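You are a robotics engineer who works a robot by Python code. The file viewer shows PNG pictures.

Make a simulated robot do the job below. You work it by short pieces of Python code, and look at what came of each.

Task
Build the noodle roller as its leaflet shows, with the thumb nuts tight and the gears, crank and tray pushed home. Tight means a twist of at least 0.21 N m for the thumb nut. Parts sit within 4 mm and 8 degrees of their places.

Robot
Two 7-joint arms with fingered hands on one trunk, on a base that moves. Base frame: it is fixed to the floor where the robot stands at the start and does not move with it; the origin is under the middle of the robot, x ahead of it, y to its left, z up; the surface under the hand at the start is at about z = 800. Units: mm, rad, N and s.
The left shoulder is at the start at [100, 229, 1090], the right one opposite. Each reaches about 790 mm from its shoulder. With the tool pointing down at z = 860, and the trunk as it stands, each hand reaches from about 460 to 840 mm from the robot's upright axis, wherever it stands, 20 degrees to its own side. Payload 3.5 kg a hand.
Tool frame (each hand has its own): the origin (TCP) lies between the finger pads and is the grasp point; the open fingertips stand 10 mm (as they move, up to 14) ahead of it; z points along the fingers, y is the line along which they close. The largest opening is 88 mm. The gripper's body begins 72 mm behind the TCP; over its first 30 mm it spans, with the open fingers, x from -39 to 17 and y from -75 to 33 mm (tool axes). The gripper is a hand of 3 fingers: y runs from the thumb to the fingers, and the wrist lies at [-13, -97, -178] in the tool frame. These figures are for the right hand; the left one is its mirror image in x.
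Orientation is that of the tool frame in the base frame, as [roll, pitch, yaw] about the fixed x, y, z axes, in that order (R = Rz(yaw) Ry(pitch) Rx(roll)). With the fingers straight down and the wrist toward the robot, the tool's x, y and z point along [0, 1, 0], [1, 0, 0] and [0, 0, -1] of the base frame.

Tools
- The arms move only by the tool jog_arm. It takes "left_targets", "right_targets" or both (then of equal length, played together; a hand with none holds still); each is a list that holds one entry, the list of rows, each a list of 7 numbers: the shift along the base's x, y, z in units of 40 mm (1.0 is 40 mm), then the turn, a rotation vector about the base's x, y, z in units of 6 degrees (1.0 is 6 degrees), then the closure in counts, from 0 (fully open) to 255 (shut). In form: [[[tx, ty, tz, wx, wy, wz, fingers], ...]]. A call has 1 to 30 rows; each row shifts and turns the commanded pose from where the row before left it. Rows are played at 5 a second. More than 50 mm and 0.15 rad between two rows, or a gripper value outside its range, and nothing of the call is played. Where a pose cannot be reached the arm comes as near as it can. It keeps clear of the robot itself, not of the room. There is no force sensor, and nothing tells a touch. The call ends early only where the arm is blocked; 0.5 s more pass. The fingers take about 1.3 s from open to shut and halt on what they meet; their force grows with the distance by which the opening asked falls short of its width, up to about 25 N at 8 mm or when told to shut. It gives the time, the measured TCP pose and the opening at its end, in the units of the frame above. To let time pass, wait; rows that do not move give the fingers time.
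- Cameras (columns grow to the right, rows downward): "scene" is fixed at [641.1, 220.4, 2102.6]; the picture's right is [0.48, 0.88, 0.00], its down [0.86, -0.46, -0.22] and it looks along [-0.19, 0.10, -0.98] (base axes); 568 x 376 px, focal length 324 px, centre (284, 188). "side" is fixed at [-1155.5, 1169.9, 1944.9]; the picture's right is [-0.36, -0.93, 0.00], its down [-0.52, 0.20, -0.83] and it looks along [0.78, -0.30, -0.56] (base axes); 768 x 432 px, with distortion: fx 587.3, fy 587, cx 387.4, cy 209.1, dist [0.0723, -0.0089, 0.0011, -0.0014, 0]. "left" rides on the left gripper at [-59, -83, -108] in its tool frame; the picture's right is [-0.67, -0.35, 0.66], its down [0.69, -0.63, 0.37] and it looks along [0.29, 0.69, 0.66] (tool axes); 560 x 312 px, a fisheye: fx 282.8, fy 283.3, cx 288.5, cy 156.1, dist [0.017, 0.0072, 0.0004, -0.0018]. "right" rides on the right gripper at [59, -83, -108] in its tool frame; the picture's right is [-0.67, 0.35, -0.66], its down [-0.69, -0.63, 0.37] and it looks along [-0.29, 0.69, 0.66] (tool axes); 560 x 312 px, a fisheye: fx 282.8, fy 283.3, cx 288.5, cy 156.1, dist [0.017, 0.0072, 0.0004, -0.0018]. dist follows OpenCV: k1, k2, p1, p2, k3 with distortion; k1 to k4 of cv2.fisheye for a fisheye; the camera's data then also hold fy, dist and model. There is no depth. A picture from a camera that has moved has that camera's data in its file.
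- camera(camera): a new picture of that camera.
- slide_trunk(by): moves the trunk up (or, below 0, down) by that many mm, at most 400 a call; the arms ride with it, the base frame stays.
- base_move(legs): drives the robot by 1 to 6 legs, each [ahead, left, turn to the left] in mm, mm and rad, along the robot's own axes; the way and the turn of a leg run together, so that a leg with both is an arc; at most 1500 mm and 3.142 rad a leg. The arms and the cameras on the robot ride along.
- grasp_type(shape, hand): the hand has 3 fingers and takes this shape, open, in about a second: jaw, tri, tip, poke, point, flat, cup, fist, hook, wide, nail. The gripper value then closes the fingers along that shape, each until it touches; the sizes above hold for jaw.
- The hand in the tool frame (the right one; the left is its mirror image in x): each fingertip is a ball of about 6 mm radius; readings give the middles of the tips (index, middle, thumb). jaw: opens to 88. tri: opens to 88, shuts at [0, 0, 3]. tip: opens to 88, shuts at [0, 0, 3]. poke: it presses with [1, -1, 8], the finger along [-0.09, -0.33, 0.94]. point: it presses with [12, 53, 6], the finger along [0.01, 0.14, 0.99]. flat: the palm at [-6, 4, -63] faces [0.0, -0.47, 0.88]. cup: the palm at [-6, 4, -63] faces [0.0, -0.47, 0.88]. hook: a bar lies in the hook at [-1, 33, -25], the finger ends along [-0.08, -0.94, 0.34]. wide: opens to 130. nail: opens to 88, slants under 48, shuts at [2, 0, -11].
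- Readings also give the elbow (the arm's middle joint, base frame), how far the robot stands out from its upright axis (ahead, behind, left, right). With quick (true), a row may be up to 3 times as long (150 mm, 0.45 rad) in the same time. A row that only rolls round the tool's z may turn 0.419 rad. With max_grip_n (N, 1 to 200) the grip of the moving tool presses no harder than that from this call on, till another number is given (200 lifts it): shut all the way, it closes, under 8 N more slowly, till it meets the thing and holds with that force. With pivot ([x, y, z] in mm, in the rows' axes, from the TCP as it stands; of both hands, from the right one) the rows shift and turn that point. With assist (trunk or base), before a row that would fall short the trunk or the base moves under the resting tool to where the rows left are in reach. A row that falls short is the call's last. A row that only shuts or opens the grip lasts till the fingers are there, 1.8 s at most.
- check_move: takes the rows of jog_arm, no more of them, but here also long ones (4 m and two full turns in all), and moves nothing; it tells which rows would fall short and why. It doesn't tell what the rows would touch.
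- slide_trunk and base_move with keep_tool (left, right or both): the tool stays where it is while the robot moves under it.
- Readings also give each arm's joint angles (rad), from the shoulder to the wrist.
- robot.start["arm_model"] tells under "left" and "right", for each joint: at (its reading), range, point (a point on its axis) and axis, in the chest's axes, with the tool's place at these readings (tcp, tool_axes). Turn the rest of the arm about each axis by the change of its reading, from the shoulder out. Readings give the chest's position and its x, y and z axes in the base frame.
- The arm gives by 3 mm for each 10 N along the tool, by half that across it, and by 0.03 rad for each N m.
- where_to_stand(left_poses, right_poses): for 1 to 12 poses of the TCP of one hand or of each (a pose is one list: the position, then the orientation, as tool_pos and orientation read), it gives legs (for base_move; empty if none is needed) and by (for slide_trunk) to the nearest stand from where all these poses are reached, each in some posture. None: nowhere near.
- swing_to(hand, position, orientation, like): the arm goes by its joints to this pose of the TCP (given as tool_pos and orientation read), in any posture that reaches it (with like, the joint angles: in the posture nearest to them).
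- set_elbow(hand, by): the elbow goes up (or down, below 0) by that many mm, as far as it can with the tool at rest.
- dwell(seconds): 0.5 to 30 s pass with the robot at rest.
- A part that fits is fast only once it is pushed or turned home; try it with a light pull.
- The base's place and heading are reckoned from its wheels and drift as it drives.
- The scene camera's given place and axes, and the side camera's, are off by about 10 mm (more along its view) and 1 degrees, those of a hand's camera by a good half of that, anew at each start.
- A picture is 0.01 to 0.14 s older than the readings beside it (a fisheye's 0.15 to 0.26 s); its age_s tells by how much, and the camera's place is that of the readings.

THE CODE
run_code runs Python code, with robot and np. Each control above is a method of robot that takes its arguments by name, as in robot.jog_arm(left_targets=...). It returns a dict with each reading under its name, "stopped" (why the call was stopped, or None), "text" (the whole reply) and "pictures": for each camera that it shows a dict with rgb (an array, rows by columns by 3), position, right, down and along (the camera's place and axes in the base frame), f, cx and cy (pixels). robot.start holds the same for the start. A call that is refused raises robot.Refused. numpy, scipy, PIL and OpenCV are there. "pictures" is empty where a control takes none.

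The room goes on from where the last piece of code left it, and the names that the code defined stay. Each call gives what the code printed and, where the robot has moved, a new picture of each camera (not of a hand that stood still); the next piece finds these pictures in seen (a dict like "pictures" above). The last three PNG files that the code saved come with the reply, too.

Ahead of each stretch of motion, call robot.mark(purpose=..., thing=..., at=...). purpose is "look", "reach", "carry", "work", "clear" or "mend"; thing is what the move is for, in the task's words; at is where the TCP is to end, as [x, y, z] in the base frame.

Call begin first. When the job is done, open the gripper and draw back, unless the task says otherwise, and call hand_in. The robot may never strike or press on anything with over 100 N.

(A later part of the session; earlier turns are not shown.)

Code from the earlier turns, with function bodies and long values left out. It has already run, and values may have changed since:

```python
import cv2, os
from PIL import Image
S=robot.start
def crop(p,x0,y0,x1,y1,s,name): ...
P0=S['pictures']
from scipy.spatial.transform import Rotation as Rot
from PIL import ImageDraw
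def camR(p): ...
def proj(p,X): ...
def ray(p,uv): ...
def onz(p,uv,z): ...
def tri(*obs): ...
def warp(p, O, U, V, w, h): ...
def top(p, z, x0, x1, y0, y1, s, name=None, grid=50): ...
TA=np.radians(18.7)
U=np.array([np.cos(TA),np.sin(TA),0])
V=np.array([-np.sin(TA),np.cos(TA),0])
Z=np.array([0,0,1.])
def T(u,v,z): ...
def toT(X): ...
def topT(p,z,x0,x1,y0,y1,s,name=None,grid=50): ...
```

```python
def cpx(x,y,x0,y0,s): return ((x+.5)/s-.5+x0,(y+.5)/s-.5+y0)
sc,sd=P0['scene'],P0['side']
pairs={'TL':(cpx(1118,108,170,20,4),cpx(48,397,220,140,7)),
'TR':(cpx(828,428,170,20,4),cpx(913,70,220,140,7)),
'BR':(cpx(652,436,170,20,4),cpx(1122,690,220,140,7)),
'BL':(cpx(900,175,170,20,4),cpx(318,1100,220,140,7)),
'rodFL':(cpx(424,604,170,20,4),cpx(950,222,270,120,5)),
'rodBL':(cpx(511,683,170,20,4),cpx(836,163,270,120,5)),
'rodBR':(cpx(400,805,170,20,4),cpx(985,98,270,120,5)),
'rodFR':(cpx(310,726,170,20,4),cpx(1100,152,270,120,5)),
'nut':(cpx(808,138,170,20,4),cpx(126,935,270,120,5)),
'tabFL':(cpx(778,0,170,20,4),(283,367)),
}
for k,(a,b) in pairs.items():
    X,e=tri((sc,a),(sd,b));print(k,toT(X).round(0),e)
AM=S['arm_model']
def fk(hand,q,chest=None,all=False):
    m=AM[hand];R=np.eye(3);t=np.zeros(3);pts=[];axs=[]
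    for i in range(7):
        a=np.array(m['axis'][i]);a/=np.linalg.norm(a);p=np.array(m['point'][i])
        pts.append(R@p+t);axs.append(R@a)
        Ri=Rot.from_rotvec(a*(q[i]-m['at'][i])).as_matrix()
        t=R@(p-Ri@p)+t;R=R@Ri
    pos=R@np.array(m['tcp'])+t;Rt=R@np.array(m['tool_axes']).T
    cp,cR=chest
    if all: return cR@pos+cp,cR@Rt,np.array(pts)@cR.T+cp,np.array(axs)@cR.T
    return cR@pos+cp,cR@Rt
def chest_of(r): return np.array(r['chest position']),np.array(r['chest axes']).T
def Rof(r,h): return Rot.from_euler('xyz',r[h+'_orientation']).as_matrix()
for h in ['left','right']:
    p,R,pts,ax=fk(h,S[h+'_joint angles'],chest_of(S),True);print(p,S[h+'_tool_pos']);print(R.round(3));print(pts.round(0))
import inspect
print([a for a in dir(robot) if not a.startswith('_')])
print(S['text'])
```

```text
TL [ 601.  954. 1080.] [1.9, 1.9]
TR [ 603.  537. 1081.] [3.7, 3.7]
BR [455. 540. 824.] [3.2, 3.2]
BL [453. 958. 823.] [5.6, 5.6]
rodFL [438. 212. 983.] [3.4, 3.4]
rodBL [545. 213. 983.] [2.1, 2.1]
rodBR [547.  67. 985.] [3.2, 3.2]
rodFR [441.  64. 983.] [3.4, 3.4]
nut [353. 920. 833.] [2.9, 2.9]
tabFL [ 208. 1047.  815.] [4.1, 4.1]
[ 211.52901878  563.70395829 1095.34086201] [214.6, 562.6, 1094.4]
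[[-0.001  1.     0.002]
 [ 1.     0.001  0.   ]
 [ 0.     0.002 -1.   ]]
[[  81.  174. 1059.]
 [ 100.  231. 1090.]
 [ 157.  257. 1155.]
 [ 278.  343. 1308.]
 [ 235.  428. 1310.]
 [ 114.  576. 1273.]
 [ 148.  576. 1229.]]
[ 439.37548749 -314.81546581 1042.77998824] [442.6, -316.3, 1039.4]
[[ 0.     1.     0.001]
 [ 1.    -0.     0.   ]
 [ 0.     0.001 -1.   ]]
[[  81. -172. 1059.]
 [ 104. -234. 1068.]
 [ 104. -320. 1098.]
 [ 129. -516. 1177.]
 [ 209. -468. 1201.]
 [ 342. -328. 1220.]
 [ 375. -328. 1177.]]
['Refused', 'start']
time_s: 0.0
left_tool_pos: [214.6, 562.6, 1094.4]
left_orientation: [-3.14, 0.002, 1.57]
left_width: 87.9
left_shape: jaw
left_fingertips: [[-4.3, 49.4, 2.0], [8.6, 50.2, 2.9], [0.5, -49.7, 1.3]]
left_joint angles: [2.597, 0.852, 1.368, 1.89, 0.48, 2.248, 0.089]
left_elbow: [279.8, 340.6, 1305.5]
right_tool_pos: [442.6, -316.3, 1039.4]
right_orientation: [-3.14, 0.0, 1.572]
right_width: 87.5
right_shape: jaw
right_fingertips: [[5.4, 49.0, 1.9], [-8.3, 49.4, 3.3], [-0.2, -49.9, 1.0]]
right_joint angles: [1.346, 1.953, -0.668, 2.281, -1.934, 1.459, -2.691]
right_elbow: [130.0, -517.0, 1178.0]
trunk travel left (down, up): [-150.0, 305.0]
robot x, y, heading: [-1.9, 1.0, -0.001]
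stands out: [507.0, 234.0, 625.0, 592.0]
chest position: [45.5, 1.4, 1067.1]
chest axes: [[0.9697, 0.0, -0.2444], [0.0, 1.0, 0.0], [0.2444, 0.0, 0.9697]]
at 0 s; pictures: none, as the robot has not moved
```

```python
from scipy.optimize import least_squares
import time
RT=np.array([U,V,Z]).T   # table->base
RDOWN=np.array([[0,1,0],[1,0,0],[0,0,-1.]]).T
def Rz(d): return Rot.from_euler('z',d,degrees=True).as_matrix()
def Ry(d): return Rot.from_euler('y',d,degrees=True).as_matrix()
def Rx(d): return Rot.from_euler('x',d,degrees=True).as_matrix()
def ori(yaw=0,tilt=0,side=0):
    # yaw: tool y from +u toward +v ; tilt>0: fingers lean toward tool y (away from wrist); side: about tool y horizontal
    return RT@Rz(yaw)@Rx(side)@Ry(-tilt)@RDOWN
def eul(R): return Rot.from_matrix(R).as_euler('xyz').tolist()
def rodr(a,t):
    K=np.array([[0,-a[2],a[1]],[a[2],0,-a[0]],[-a[1],a[0],0]]);return np.eye(3)+np.sin(t)*K+(1-np.cos(t))*K@K
AMX={h:dict(a=np.array(AM[h]['axis'])/np.linalg.norm(AM[h]['axis'],axis=1,keepdims=True),p=np.array(AM[h]['point']),q0=np.array(AM[h]['at']),rng=np.array(AM[h]['range']),tcp=np.array(AM[h]['tcp']),R=np.array(AM[h]['tool_axes']).T) for h in AM}
def fk(hand,q,chest):
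    m=AMX[hand];R=np.eye(3);t=np.zeros(3);pts=np.zeros((7,3));axs=np.zeros((7,3))
    for i in range(7):
        a=m['a'][i];p=m['p'][i];pts[i]=R@p+t;axs[i]=R@a
        Ri=rodr(a,q[i]-m['q0'][i]);t=R@(p-Ri@p)+t;R=R@Ri
    cp,cR=chest
    return cR@(R@m['tcp']+t)+cp,cR@R@m['R'],pts@cR.T+cp,axs@cR.T
def rv(R): return Rot.from_matrix(R).as_rotvec()
def ik(hand,pos,R,chest,q,iters=60,mar=0.03):
    m=AMX[hand];q=np.array(q,float);lo=m['rng'][:,0]+mar;hi=m['rng'][:,1]-mar
    for it in range(iters):
        p,Rt,pts,ax=fk(hand,q,chest)
        e=np.r_[pos-p,200*rv(R@Rt.T)]
        if np.linalg.norm(e)<0.5: break
        J=np.r_[np.cross(ax,p-pts).T,200*ax.T]
        free=np.ones(7,bool)
        for k in range(3):
            Jf=J*free
            dq=Jf.T@np.linalg.solve(Jf@Jf.T+100*np.eye(6),e)
            bad=((q<=lo+1e-6)&(dq<0))|((q>=hi-1e-6)&(dq>0))
            if not bad.any(): break
            free&=~bad
        dq*=min(1,0.4/np.abs(dq).max())
        q=np.clip(q+dq,lo,hi)
    return q,np.linalg.norm(e)
def chest_at(u,v,head=0,dz=0):
    R=Rz(np.degrees(TA)+head);cp,cR=chest_of(S)
    return R@(cp-np.array([-1.9,1,0]))+T(u,v,dz),R@cR
rng=np.random.default_rng(0)
def reach(hand,pos,R,chest,n=6):
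    best=None
    for i in range(n):
        q0=AMX[hand]['q0'] if i==0 else rng.uniform(*AMX[hand]['rng'].T)
        q,e=ik(hand,pos,R,chest,q0)
        if best is None or e<best[1]: best=(q,e)
        if e<1: break
    return best
t0=time.time()
for nm,h,p,R in [('gear1','left',T(715,945,850),ori(0)),('gear1','right',T(715,945,850),ori(0)),('gear1s','right',T(715,945,850),ori(-90)),('nut','left',T(730,680,810),ori(60)),('frame2','left',T(735,500,900),ori(0))]:
    r=robot.where_to_stand(**{h+'_poses':[list(p)+eul(R)]});print(nm,h,r['text'])
print(time.time()-t0)
```

```text
gear1 left legs: [[-150.0, 600.0, 0.0]]
by: 0.0
gear1 right legs: [[-225.0, 750.0, 0.0], [0.0, 0.0, 1.047]]
by: 0.0
gear1s right legs: [[-300.0, 1200.0, 0.0], [0.0, 0.0, 0.524]]
by: 0.0
nut left legs: [[0.0, 225.0, 0.0]]
by: 0.0
frame2 left legs: [[0.0, 150.0, 0.0]]
by: 0.0
2.330235242843628
at 0 s; pictures: scene, side
```

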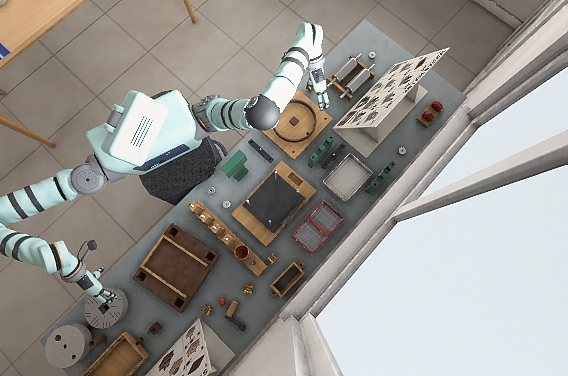

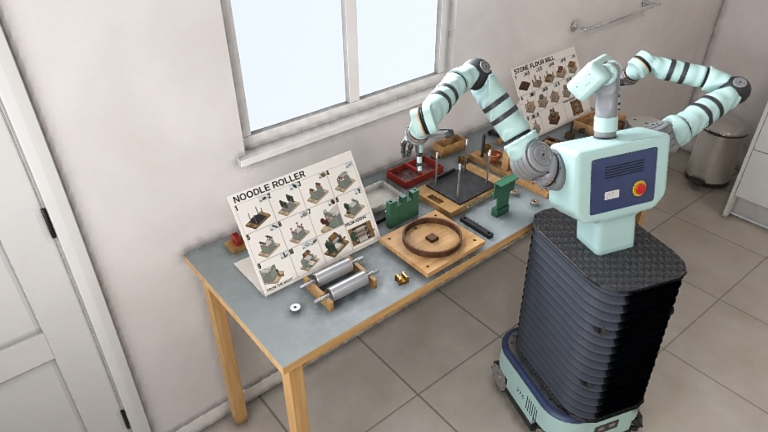

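```python
def yawrange(hand,pos,chest,tilt=0,step=15):
    out=[]
    q,e=reach(hand,pos,ori(0,tilt),chest)
    s=''
    for y in range(-150,151,step):
        q2,e2=ik(hand,pos,ori(y,tilt),chest,q)
        if e2>1: q2,e2=reach(hand,pos,ori(y,tilt),chest,3)
        if e2<1:q=q2
        s+=('#' if e2<1 else '.')+('|' if y in(-105,-15,0,90) else '')
    return s
t0=time.time()
for dz in [0,100]:
  ch=chest_at(-30,0,0,dz)
  print('dz',dz)
  for u in [300,490,640,735]:
    for v in [-200,0,200,400,600]:
        print(u,v,yawrange('left',T(u,v,830),ch),yawrange('left',T(u,v,970),ch),yawrange('left',T(u,v,1130),ch))
print(time.time()-t0)
```

```text
dz 0
code5:38: RuntimeWarning: divide by zero encountered in scalar divide
  dq*=min(1,0.4/np.abs(dq).max())
300 -200 ####|######|#|####..|...# ####|######|#|##..##|..## ####|.#####|#|#.#...|....
300 0 ####|######|#|#.....|..## ####|###..#|#|##...#|#### ####|###.##|#|##.###|####
300 200 ####|##....|.|......|..## ####|##....|.|......|.... ####|####.#|#|##...#|####
300 400 ####|######|#|......|#### ####|######|.|.....#|#### ####|######|#|######|####
300 600 ####|######|#|######|#### ####|######|#|######|#### ....|.#####|#|######|####
490 -200 ...#|######|#|##....|.... ...#|######|#|##....|.... ....|######|#|#.....|....
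490 0 ####|######|#|######|#### ####|####.#|#|######|#### ..##|###..#|#|######|....
490 200 ####|######|.|######|#### ####|######|#|####..|...# ...#|######|#|######|##..
490 400 ####|######|#|######|#### ####|######|#|######|#### ...#|######|#|######|##.#
490 600 ....|...###|#|######|#### ....|...###|#|######|#### ....|....##|#|######|##..
640 -200 ....|......|.|......|.... ....|......|.|......|.... ....|......|.|......|....
640 0 ....|.#####|#|###...|.... ....|.#####|#|###...|.... ....|..####|#|##....|....
640 200 ....|######|#|######|.... ....|######|#|####.#|.... ....|..####|#|####..|....
640 400 ....|..####|#|######|#... ....|..####|#|####.#|#... ....|....##|#|#####.|....
640 600 ....|......|.|####..|.... ....|......|.|###...|.... ....|......|.|......|....
735 -200 ....|......|.|......|.... ....|......|.|......|.... ....|......|.|......|....
735 0 ....|......|.|......|.... ....|......|.|......|.... ....|......|.|......|....
735 200 ....|....##|#|###...|.... ....|....##|#|###...|.... ....|......|.|......|....
735 400 ....|......|.|##....|.... ....|......|.|##....|.... ....|......|.|......|....
735 600 ....|......|.|......|.... ....|......|.|......|.... ....|......|.|......|....
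dz 100
300 -200 ####|######|#|#.....|.... ####|######|#|#####.|...# ####|#.####|#|##.##.|....
300 0 ####|######|#|######|#### ####|###...|#|######|#### ####|######|#|######|####
300 200 ..##|###...|.|..####|#### .###|#.....|.|......|.... ####|###...|.|.....#|####
300 400 ####|######|#|######|#### ####|######|.|......|#### ####|######|#|...#.#|####
300 600 ####|######|#|######|#### ####|######|#|######|#### ####|######|#|######|####
490 -200 ...#|######|#|#.....|.... ...#|######|#|##....|.... ...#|.#####|#|##....|....
490 0 ####|######|#|......|###. ####|######|#|#####.|#### ####|######|#|######|##..
490 200 ####|######|#|###.##|#### ####|######|#|######|#### ####|######|#|######|####
490 400 ####|######|#|######|#### ####|######|#|######|#### ####|######|#|######|####
490 600 ....|...###|#|######|###. ....|..####|#|######|#### ....|...###|#|######|###.
640 -200 ....|......|.|......|.... ....|......|.|......|.... ....|......|.|......|....
640 0 ....|.#####|#|###...|.... ....|.####.|#|###...|.... ....|.#####|#|###...|....
640 200 ....|.#####|#|######|.... ....|######|#|##.###|#... ....|.#####|#|######|....
640 400 ....|...###|#|######|.... ....|..####|#|######|#... ....|...###|#|######|....
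640 600 ....|......|.|......|.... ....|......|.|####..|.... ....|......|.|.##...|....
735 -200 ....|......|.|......|.... ....|......|.|......|.... ....|......|.|......|....
735 0 ....|......|.|......|.... ....|......|.|......|.... ....|......|.|......|....
735 200 ....|.....#|#|......|.... ....|....##|#|###...|.... ....|.....#|#|##....|....
735 400 ....|......|.|......|.... ....|......|#|###...|.... ....|......|.|......|....
735 600 ....|......|.|......|.... ....|......|.|......|.... ....|......|.|......|....
344.7177383899689
at 0 s; pictures: none, as the robot has not moved
```

```python
crop(sc,100,110,260,250,8,'a.png')
for z in [780,800,820,850,880,900]:
    print(z,'side corner',onz(sd,cpx(540,380,400,120,4),z).round(0),onz(sd,cpx(880,688,400,120,4),z).round(0),onz(sd,cpx(1145,600,400,120,4),z).round(0))
```

```text
780 side corner [247.  81. 780.] [-181.   71.  780.] [-169. -180.  780.]
800 side corner [223. 100. 800.] [-198.   90.  800.] [-186. -157.  800.]
820 side corner [199. 119. 820.] [-215.  109.  820.] [-203. -134.  820.]
850 side corner [163. 147. 850.] [-240.  137.  850.] [-228.  -99.  850.]
880 side corner [127. 175. 880.] [-265.  166.  880.] [-253.  -65.  880.]
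900 side corner [103. 193. 900.] [-282.  185.  900.] [-270.  -41.  900.]
at 0 s; pictures: a.png
```

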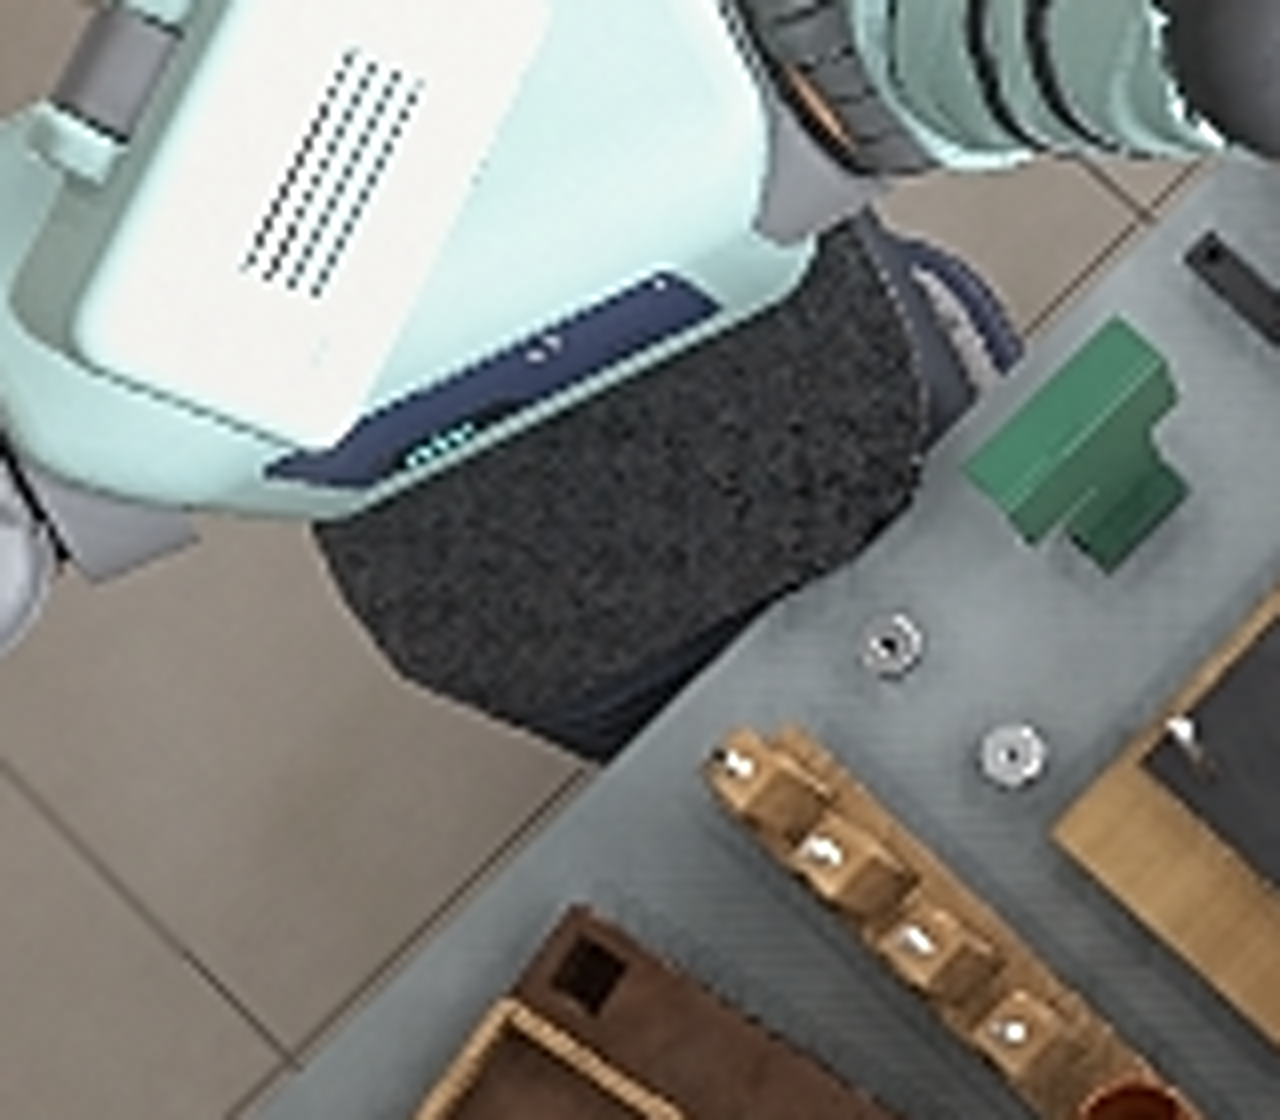

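```python
print(onz(sc,cpx(560,715,100,110,8),835),onz(sc,cpx(830,580,100,110,8),835))
ST={'last':S}
CMD={h:[np.array(S[h+'_tool_pos'],float),Rof(S,h),0] for h in ['left','right']}
def sync(r,hands=('left','right')):
    for h in hands:
        CMD[h][0]=np.array(r[h+'_tool_pos'],float);CMD[h][1]=Rof(r,h)
def show(r,hands=('left','right')):
    print('t',r['time_s'],'stopped',r['stopped'],'base',r['robot x, y, heading'],'chest',r['chest position'])
    for h in hands:
        p=np.array(r[h+'_tool_pos']);R=Rof(r,h)
        print(h,'T',toT(p).round(1),'err',toT(p-CMD[h][0]).round(1),'rot err',np.degrees(RT.T@rv(R@CMD[h][1].T)).round(2),'w',r[h+'_width'],'elb',toT(r[h+'_elbow']).round(0),'q',np.round(r[h+'_joint angles'],2))
def leg_to(u,v,head=0,cur=None):
    x,y,h=cur if cur is not None else ST['last']['robot x, y, heading']
    th=TA+np.radians(head)-h
    D=T(u,v,0)-np.array([x,y,0])
    d=Rz(-np.degrees(h+th/2))@D/np.sinc(th/2/np.pi)
    return [float(d[0]),float(d[1]),float(th)]
def drive(legs,**k):
    r=robot.base_move(legs=legs,**k);ST['last']=r;sync(r);show(r);return r
lg=leg_to(-50,260);print(lg)
robot.mark(purpose='look',thing='leaflet',at=list(T(165,822,1094)))
r=drive([lg])
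print(r['text'])
```

```text
[211.89209344 -64.46671016 835.        ] [213.32702715  83.0694471  835.        ]
[-90.39097706716473, 248.1889526348407, 0.32737657012293964]
t 2.5 stopped None base [-128.3, 231.7, 0.318] chest [-83.0, 247.5, 1067.3]
left T [ 173.9  821.7 1093.1] err [0. 0. 0.] rot err [0. 0. 0.] w 87.9 elb [ 234.  601. 1308.] q [2.6  0.85 1.37 1.89 0.48 2.25 0.09]
right T [ 394.   -58.3 1039.2] err [0. 0. 0.] rot err [0. 0. 0.] w 87.6 elb [  81. -257. 1177.] q [ 1.34  1.95 -0.67  2.28 -1.93  1.46 -2.69]
time_s: 2.5
left_tool_pos: [-98.7, 834.1, 1093.1]
left_orientation: [-3.14, 0.0, 1.889]
left_width: 87.9
left_shape: jaw
left_fingertips: [[-4.3, 49.4, 2.0], [8.6, 50.2, 2.9], [0.5, -49.7, 1.3]]
left_joint angles: [2.595, 0.852, 1.37, 1.89, 0.48, 2.248, 0.089]
left_elbow: [29.1, 644.0, 1308.2]
right_tool_pos: [391.9, 71.1, 1039.2]
right_orientation: [-3.14, -0.001, 1.888]
right_width: 87.6
right_shape: jaw
right_fingertips: [[5.4, 49.0, 1.9], [-8.3, 49.4, 3.3], [-0.2, -49.9, 1.0]]
right_joint angles: [1.344, 1.953, -0.668, 2.281, -1.934, 1.457, -2.691]
right_elbow: [158.8, -217.4, 1177.3]
trunk travel left (down, up): [-150.0, 305.0]
robot x, y, heading: [-128.3, 231.7, 0.318]
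stands out: [507.0, 263.0, 624.0, 592.0]
chest position: [-83.0, 247.5, 1067.3]
chest axes: [[0.921, 0.3035, -0.2444], [-0.313, 0.9498, 0.0001], [0.2321, 0.0764, 0.9697]]
at 2 s; pictures: scene, right, left, side
```

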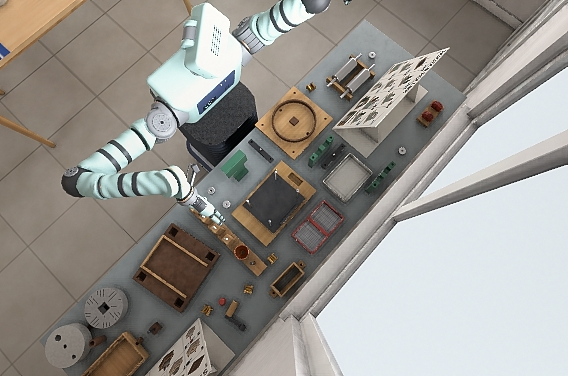

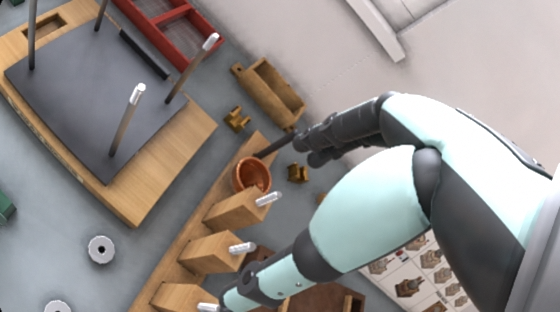

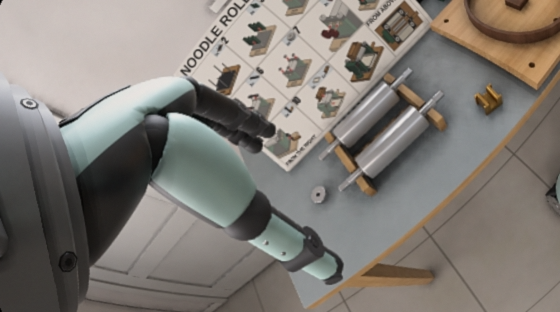

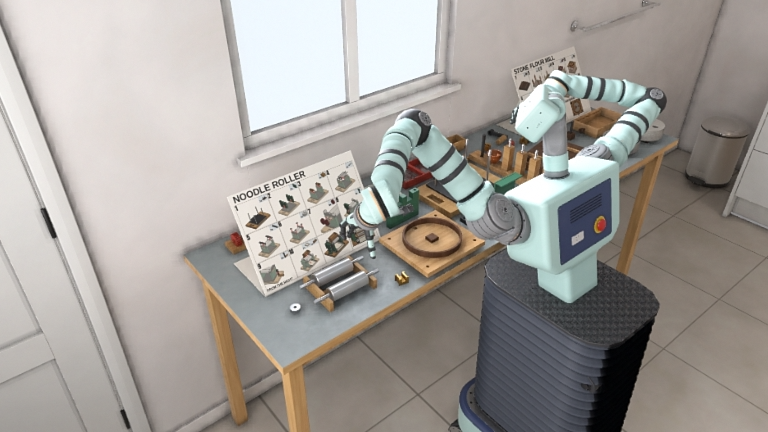

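```python
from scipy.spatial.transform import Slerp
PICS={}
PICS['s0']=P0; PICS['s1']=dict(r['pictures']) if r['pictures'] else dict(seen)
print(PICS['s1'].keys())
CAMT={'left':(np.array([-59,-83,-108.]),),'right':(np.array([59,-83,-108.]),)}
for h in ['left','right']:
    p=P0[h];R=Rof(S,h);CAMT[h]=(R.T@(p['position']-np.array(S[h+'_tool_pos'])),camR(p)@R);print(CAMT[h])
def fakecam(h,pos,R):
    p=dict(P0[h]);p['position']=pos+R@CAMT[h][0];M=CAMT[h][1]@R.T;p['right'],p['down'],p['along']=M;return p
def plan(hand,wps,v=42,w=7.0,blend=30,ease=True,start=None):
    # wps: list of (pos,R,grip) ; None keeps the previous. returns list of (pos,R,grip)
    cur=list(start or CMD[hand]);K=[cur]
    for wp in wps:
        wp=list(wp)+[None]*(3-len(wp))
        K.append([K[-1][i] if wp[i] is None else wp[i] for i in range(3)])
    n=len(K)-1
    L=[max(np.linalg.norm(K[i+1][0]-K[i][0])/v,np.degrees(np.linalg.norm(rv(K[i+1][1]@K[i][1].T)))/w,1e-3) for i in range(n)]
    s=np.r_[0,np.cumsum(L)]
    def lin(t):
        i=min(max(np.searchsorted(s,t,side='right')-1,0),n-1);f=(t-s[i])/L[i]
        return K[i][0]*(1-f)+K[i+1][0]*f,Rot.from_rotvec(f*rv(K[i+1][1]@K[i][1].T)).as_matrix()@K[i][1],K[i][2]*(1-f)+K[i+1][2]*f
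    def at(t):
        for i in range(1,n):
            b=min(blend/v,L[i-1]/2,L[i]/2)
            if b>0 and abs(t-s[i])<b:
                f=(t-s[i]+b)/(2*b);A=lin(s[i]-b);B=lin(s[i]+b);C=K[i]
                p=(1-f)**2*A[0]+2*f*(1-f)*C[0]+f*f*B[0]
                ra=rv(A[1]@C[1].T);rb=rv(B[1]@C[1].T)
                return p,Rot.from_rotvec((1-f)**2*ra+f*f*rb).as_matrix()@C[1],lin(t)[2]
        return lin(t)
    tot=s[-1]
    if ease and tot>1.5:
        N=int(np.ceil(tot+1.0));sp=np.ones(N);sp[0]=0.55;sp[-1]=0.45
    else:
        N=max(1,int(np.ceil(tot-1e-6)));sp=np.ones(N)
    ts=np.cumsum(sp)/sp.sum()*tot
    return [at(t) for t in ts]
def torows(hand,poses):
    p,R,g=CMD[hand];rows=[]
    for P,Rn,G in poses:
        rows.append([float(x) for x in np.r_[(P-p)/40,np.degrees(rv(Rn@R.T))/6,np.clip(round(G),0,255)]]);p,R=P,Rn
    return rows
def check(hand,poses):
    rows=torows(hand,poses)
    if len(rows)>30:
        idx=np.unique(np.round(np.linspace(0,len(poses)-1,30)).astype(int));rows=torows(hand,[poses[i] for i in idx])
    r=robot.check_move(**{hand+'_targets':[rows]});return r['text']
def play(left=None,right=None,quiet=False,**k):
    d={h:list(p) for h,p in (('left',left),('right',right)) if p}
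    n=max(len(p) for p in d.values())
    for h in d: d[h]+=[d[h][-1]]*(n-len(d[h]))
    for i in range(0,n,30):
        a={h+'_targets':[torows(h,d[h][i:i+30])] for h in d}
        r=robot.jog_arm(**a,**k);ST['last']=r
        for h in d: P,R,G=d[h][i:i+30][-1];CMD[h]=[np.array(P,float),R,G]
        if r['stopped']:
            print('STOPPED',r['text']);show(r,d.keys());sync(r,d.keys());return r
    if not quiet: show(r,d.keys())
    return r
def snap(h,name=None):
    p=robot.camera(camera=h)['pictures'][h]
    if name: PICS[name]=p
    return p
# hand masks
ML=np.zeros((312,560),np.uint8)
cv2.fillPoly(ML,[np.array([[0,70],[60,120],[130,85],[185,75],[240,98],[277,125],[262,155],[245,165],[272,208],[322,232],[344,268],[338,286],[305,280],[230,238],[152,186],[90,268],[80,312],[0,312]])],1)
MR=ML[:,::-1].copy();MR=np.roll(MR,17,1)
def preview(h,pos,R,pts,name=None):
    p=fakecam(h,pos,R);im=np.full((312,560,3),230,np.uint8);im[(ML if h=='left' else MR)>0]=90
    for poly in pts:
        poly=np.array(poly);dense=np.concatenate([np.linspace(poly[i],poly[i+1],10) for i in range(len(poly)-1)])
        cv2.polylines(im,[proj(p,dense).round().astype(np.int32)],False,(255,0,0),1)
    if name: Image.fromarray(im).save(name)
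    return im
LBL,LBR,LTL=T(453,958,810),T(453,540,810),T(602,958,1067)
def LF(a,b): return LBL+a*(LBR-LBL)+b*(LTL-LBL)
grid=[[LF(a,0),LF(a,0.88)] for a in np.linspace(0,1,5)]+[[LF(0,b),LF(1,b)] for b in np.linspace(0,.88,4)]
ct=np.array([-0.046,0.456,0.888])
def lookpose(h,target,dist,R):
    c=ct*np.array([1 if h=='left' else -1,1,1])
    return target-dist*(R@c)-R@CAMT[h][0]
ims=[]
for a,yaw in [(0.25,10),(0.75,10)]:
    R=ori(yaw,25);p=lookpose('left',LF(a,0.45),235,R);print(toT(p).round(0))
    ims.append(preview('left',p,R,grid))
    print(check('left',plan('left',[(p,R)])))
Image.fromarray(np.vstack(ims)).save('a.png')
```

```text
dict_keys(['scene', 'right', 'left', 'side'])
(array([ -59.88159748,  -82.92406457, -107.64851972]), array([[-0.67016693, -0.34662059,  0.65629452],
       [ 0.68463005, -0.63006216,  0.36633541],
       [ 0.28647459,  0.69482458,  0.65962259]]))
(array([  58.69962167,  -82.90337683, -109.16810215]), array([[-0.67061791,  0.34574814, -0.65635149],
       [-0.68414083, -0.63054071,  0.3667047 ],
       [-0.28703526,  0.69480607,  0.65939425]]))
[ 444.  912. 1007.]
every row is in reach
left fingertips at the last pose, as now bent (base frame): [[169.0, 1023.0, 1027.0], [164.0, 1036.0, 1026.0], [88.0, 984.0, 986.0]]
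[ 444.  703. 1007.]
every row is in reach
left fingertips at the last pose, as now bent (base frame): [[236.0, 826.0, 1027.0], [230.0, 839.0, 1026.0], [154.0, 787.0, 986.0]]
at 2 s; pictures: scene, side, a.png
```

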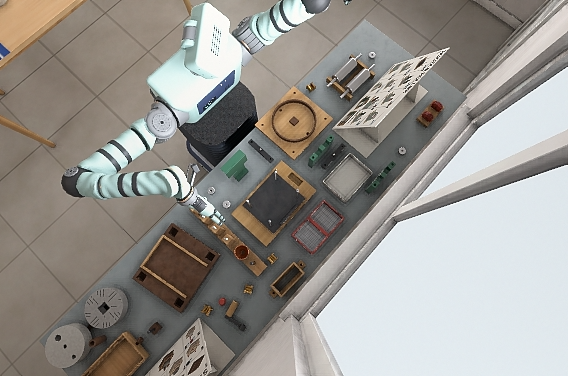

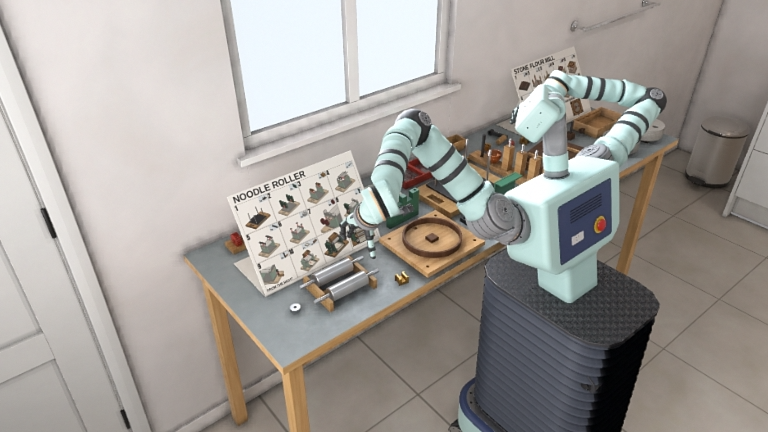

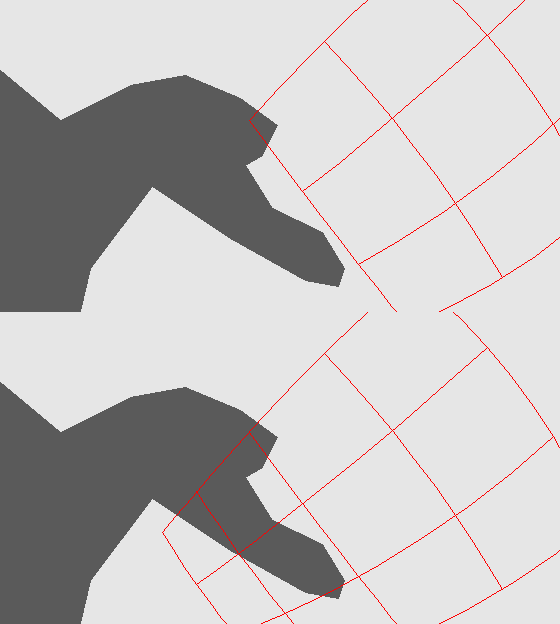

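```python
R=ori(10,25);p=lookpose('left',LF(0.25,0.43),235,R)
robot.mark(purpose='look',thing='leaflet',at=list(p))
r=play(left=plan('left',[(p,R)]))
pl=snap('left','leafA')
def leafview(p,a0,a1,b0,b1,s,name):
    W=np.linalg.norm(LBR-LBL);H=np.linalg.norm(LTL-LBL)
    im=warp(p,LF(a0,b1),(LBR-LBL)/W/s,-(LTL-LBL)/H/s,int((a1-a0)*W*s),int((b1-b0)*H*s));Image.fromarray(im).save(name)
leafview(pl,-0.05,0.8,-0.05,1,4.5,'a.png')
```

```text
t 4.8 stopped None base [-128.2, 231.6, 0.318] chest [-83.3, 247.9, 1067.8]
left T [ 440.8  913.4 1002.6] err [-0.3  1.5  0.8] rot err [-0.21  0.18  0.02] w 87.9 elb [ 336.  618. 1110.] q [1.8  0.72 1.8  1.55 1.82 2.13 0.81]
at 5 s; pictures: scene, left, side, a.png
```

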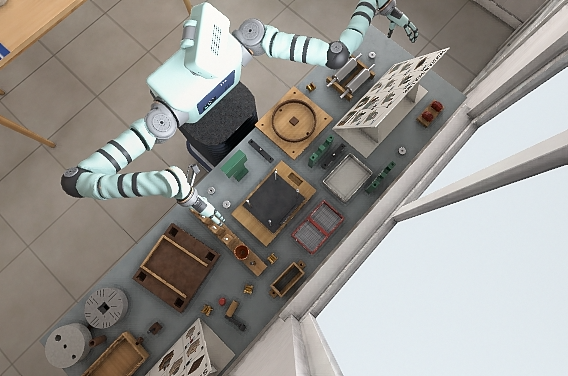

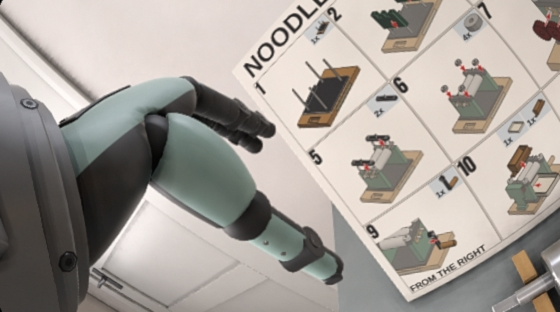

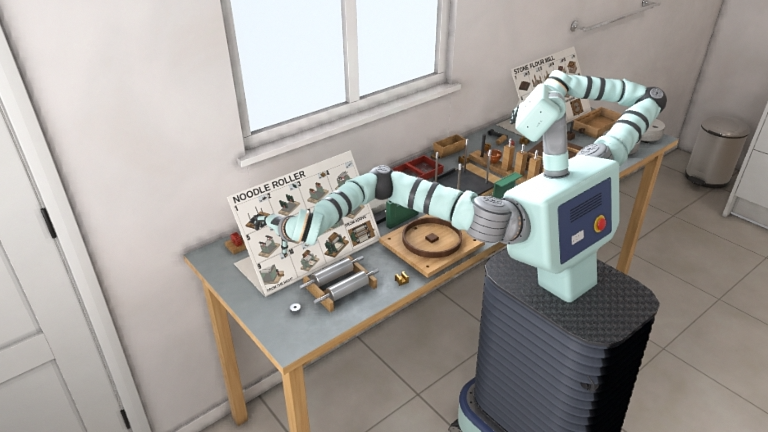

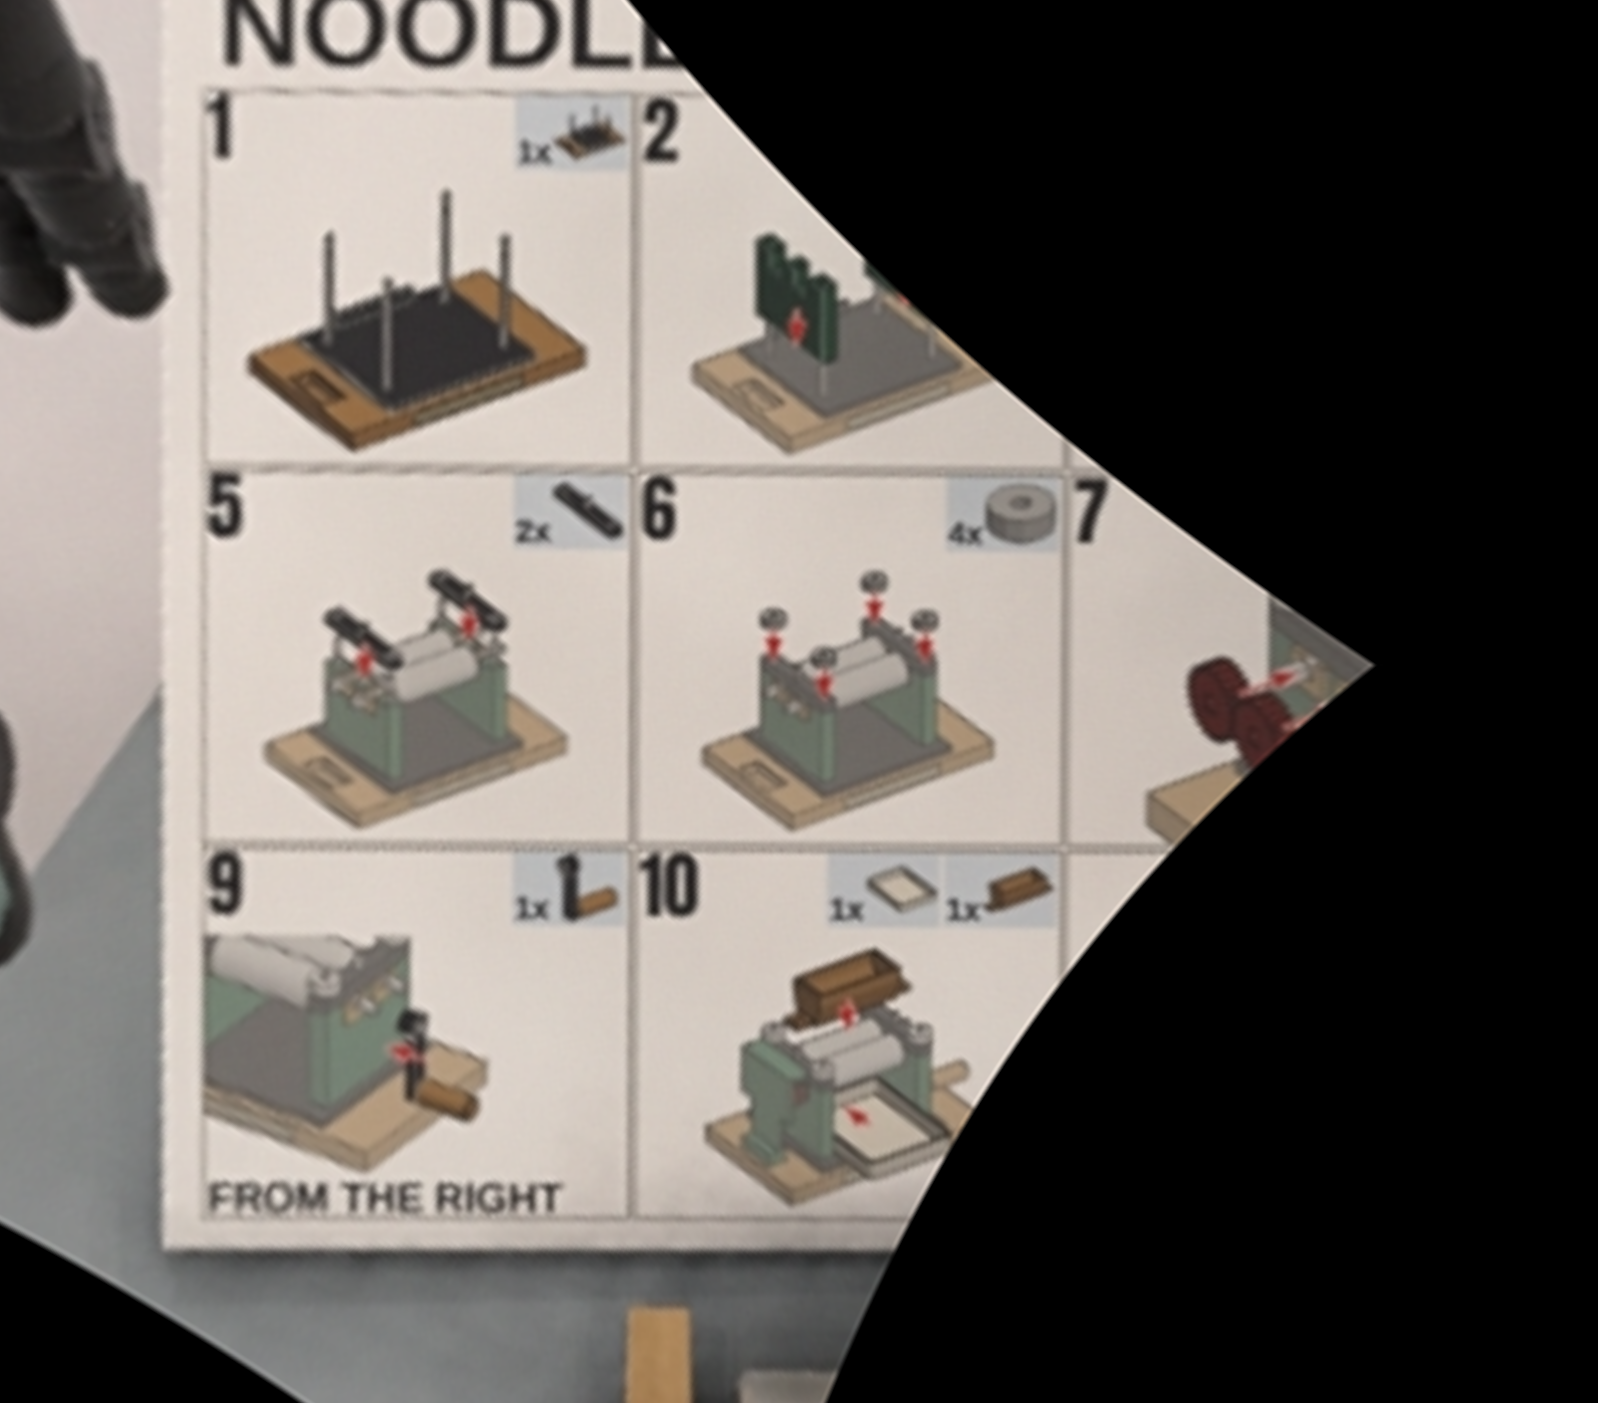

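```python
R=ori(10,25);p=lookpose('left',LF(0.72,0.45),225,R)
robot.mark(purpose='look',thing='leaflet',at=list(p))
r=play(left=plan('left',[(p,R)]))
pl=snap('left','leafB')
leafview(pl,0.2,1.05,-0.05,1,4.5,'a.png')
```

```text
t 7.2 stopped None base [-128.2, 231.6, 0.318] chest [-84.1, 247.6, 1068.7]
left T [ 449.5  718.9 1001.8] err [-2.4  2.6  0.9] rot err [-0.14  0.13  0.07] w 87.9 elb [ 357.  426. 1105.] q [1.96 0.09 1.76 2.24 1.76 2.18 0.77]
at 7 s; pictures: scene, left, side, a.png
```

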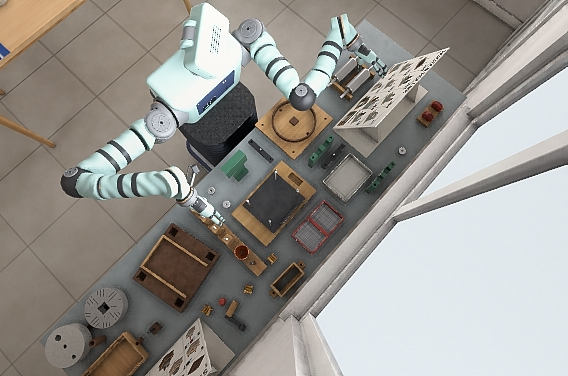

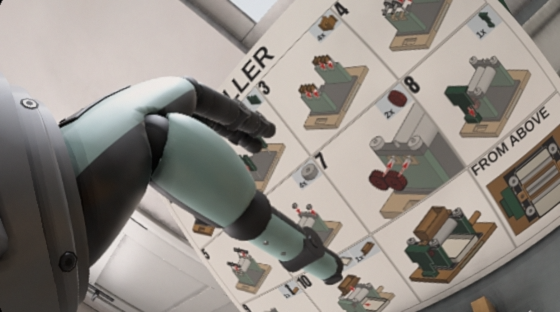

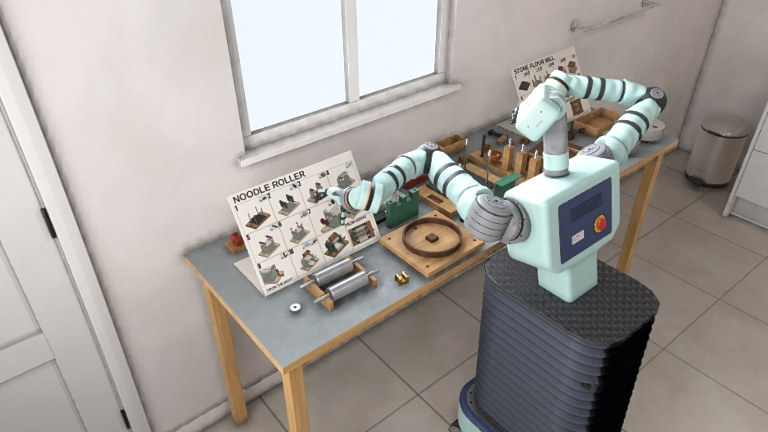

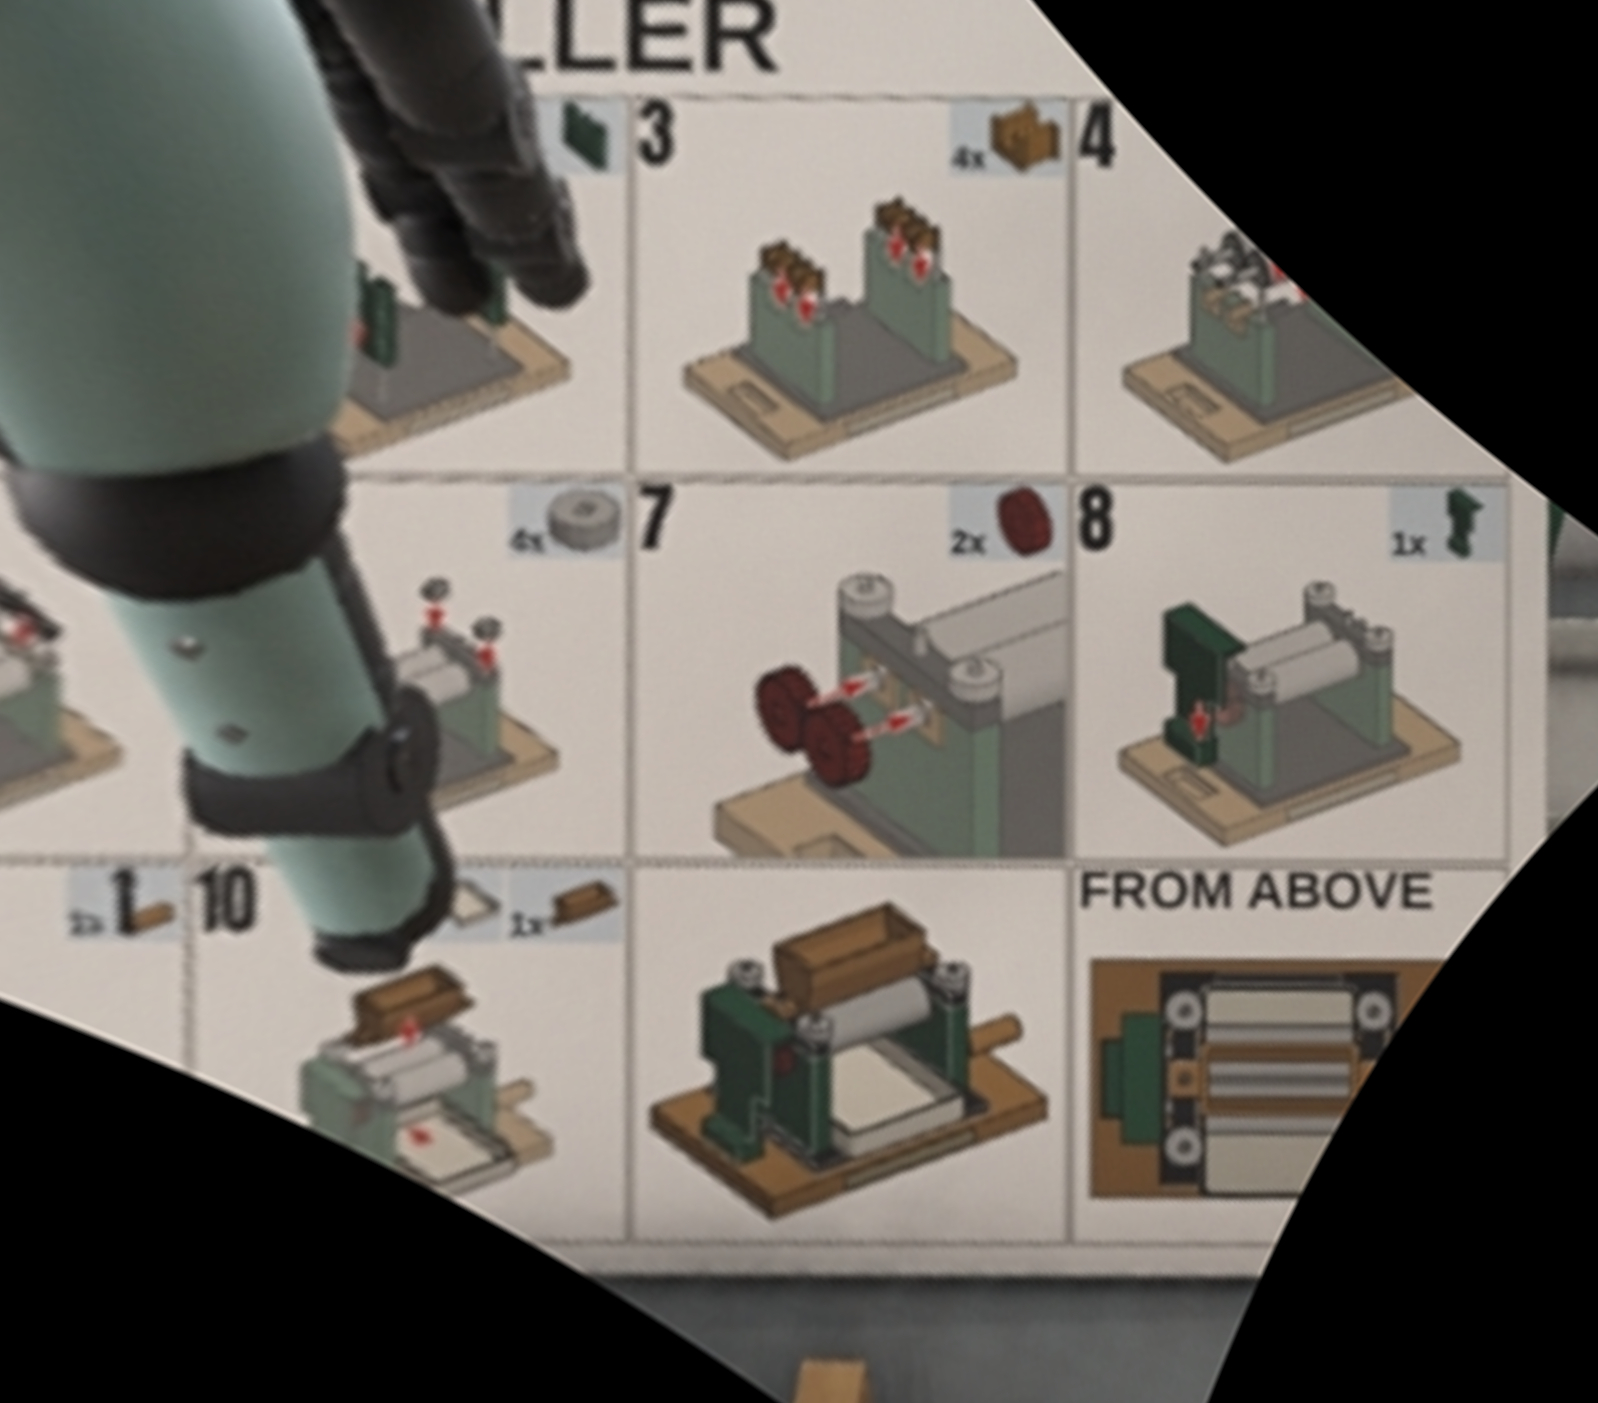

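```python
def leafim(p,a0,a1,b0,b1,s):
    W=np.linalg.norm(LBR-LBL);H=np.linalg.norm(LTL-LBL)
    return warp(p,LF(a0,b1),(LBR-LBL)/W/s,-(LTL-LBL)/H/s,int((a1-a0)*W*s),int((b1-b0)*H*s))
def enh(im,g=1.0,us=1.0,sig=6):
    f=im.astype(np.float32);b=cv2.GaussianBlur(f,(0,0),sig);f=f+us*(f-b)
    return (255*np.clip(f/255,0,1)**g).astype(np.uint8)
Image.fromarray(enh(leafim(PICS['leafA'],0.05,0.52,0.07,0.37,9),0.8)).save('a.png')
Image.fromarray(enh(leafim(PICS['leafB'],0.52,1.0,0.05,0.65,8),0.65)).save('b.png')
Image.fromarray(enh(leafim(PICS['leafB'],0.52,1.0,0.63,0.95,8),0.65)).save('c.png')
```

```text
at 7 s; pictures: a.png, b.png, c.png
```

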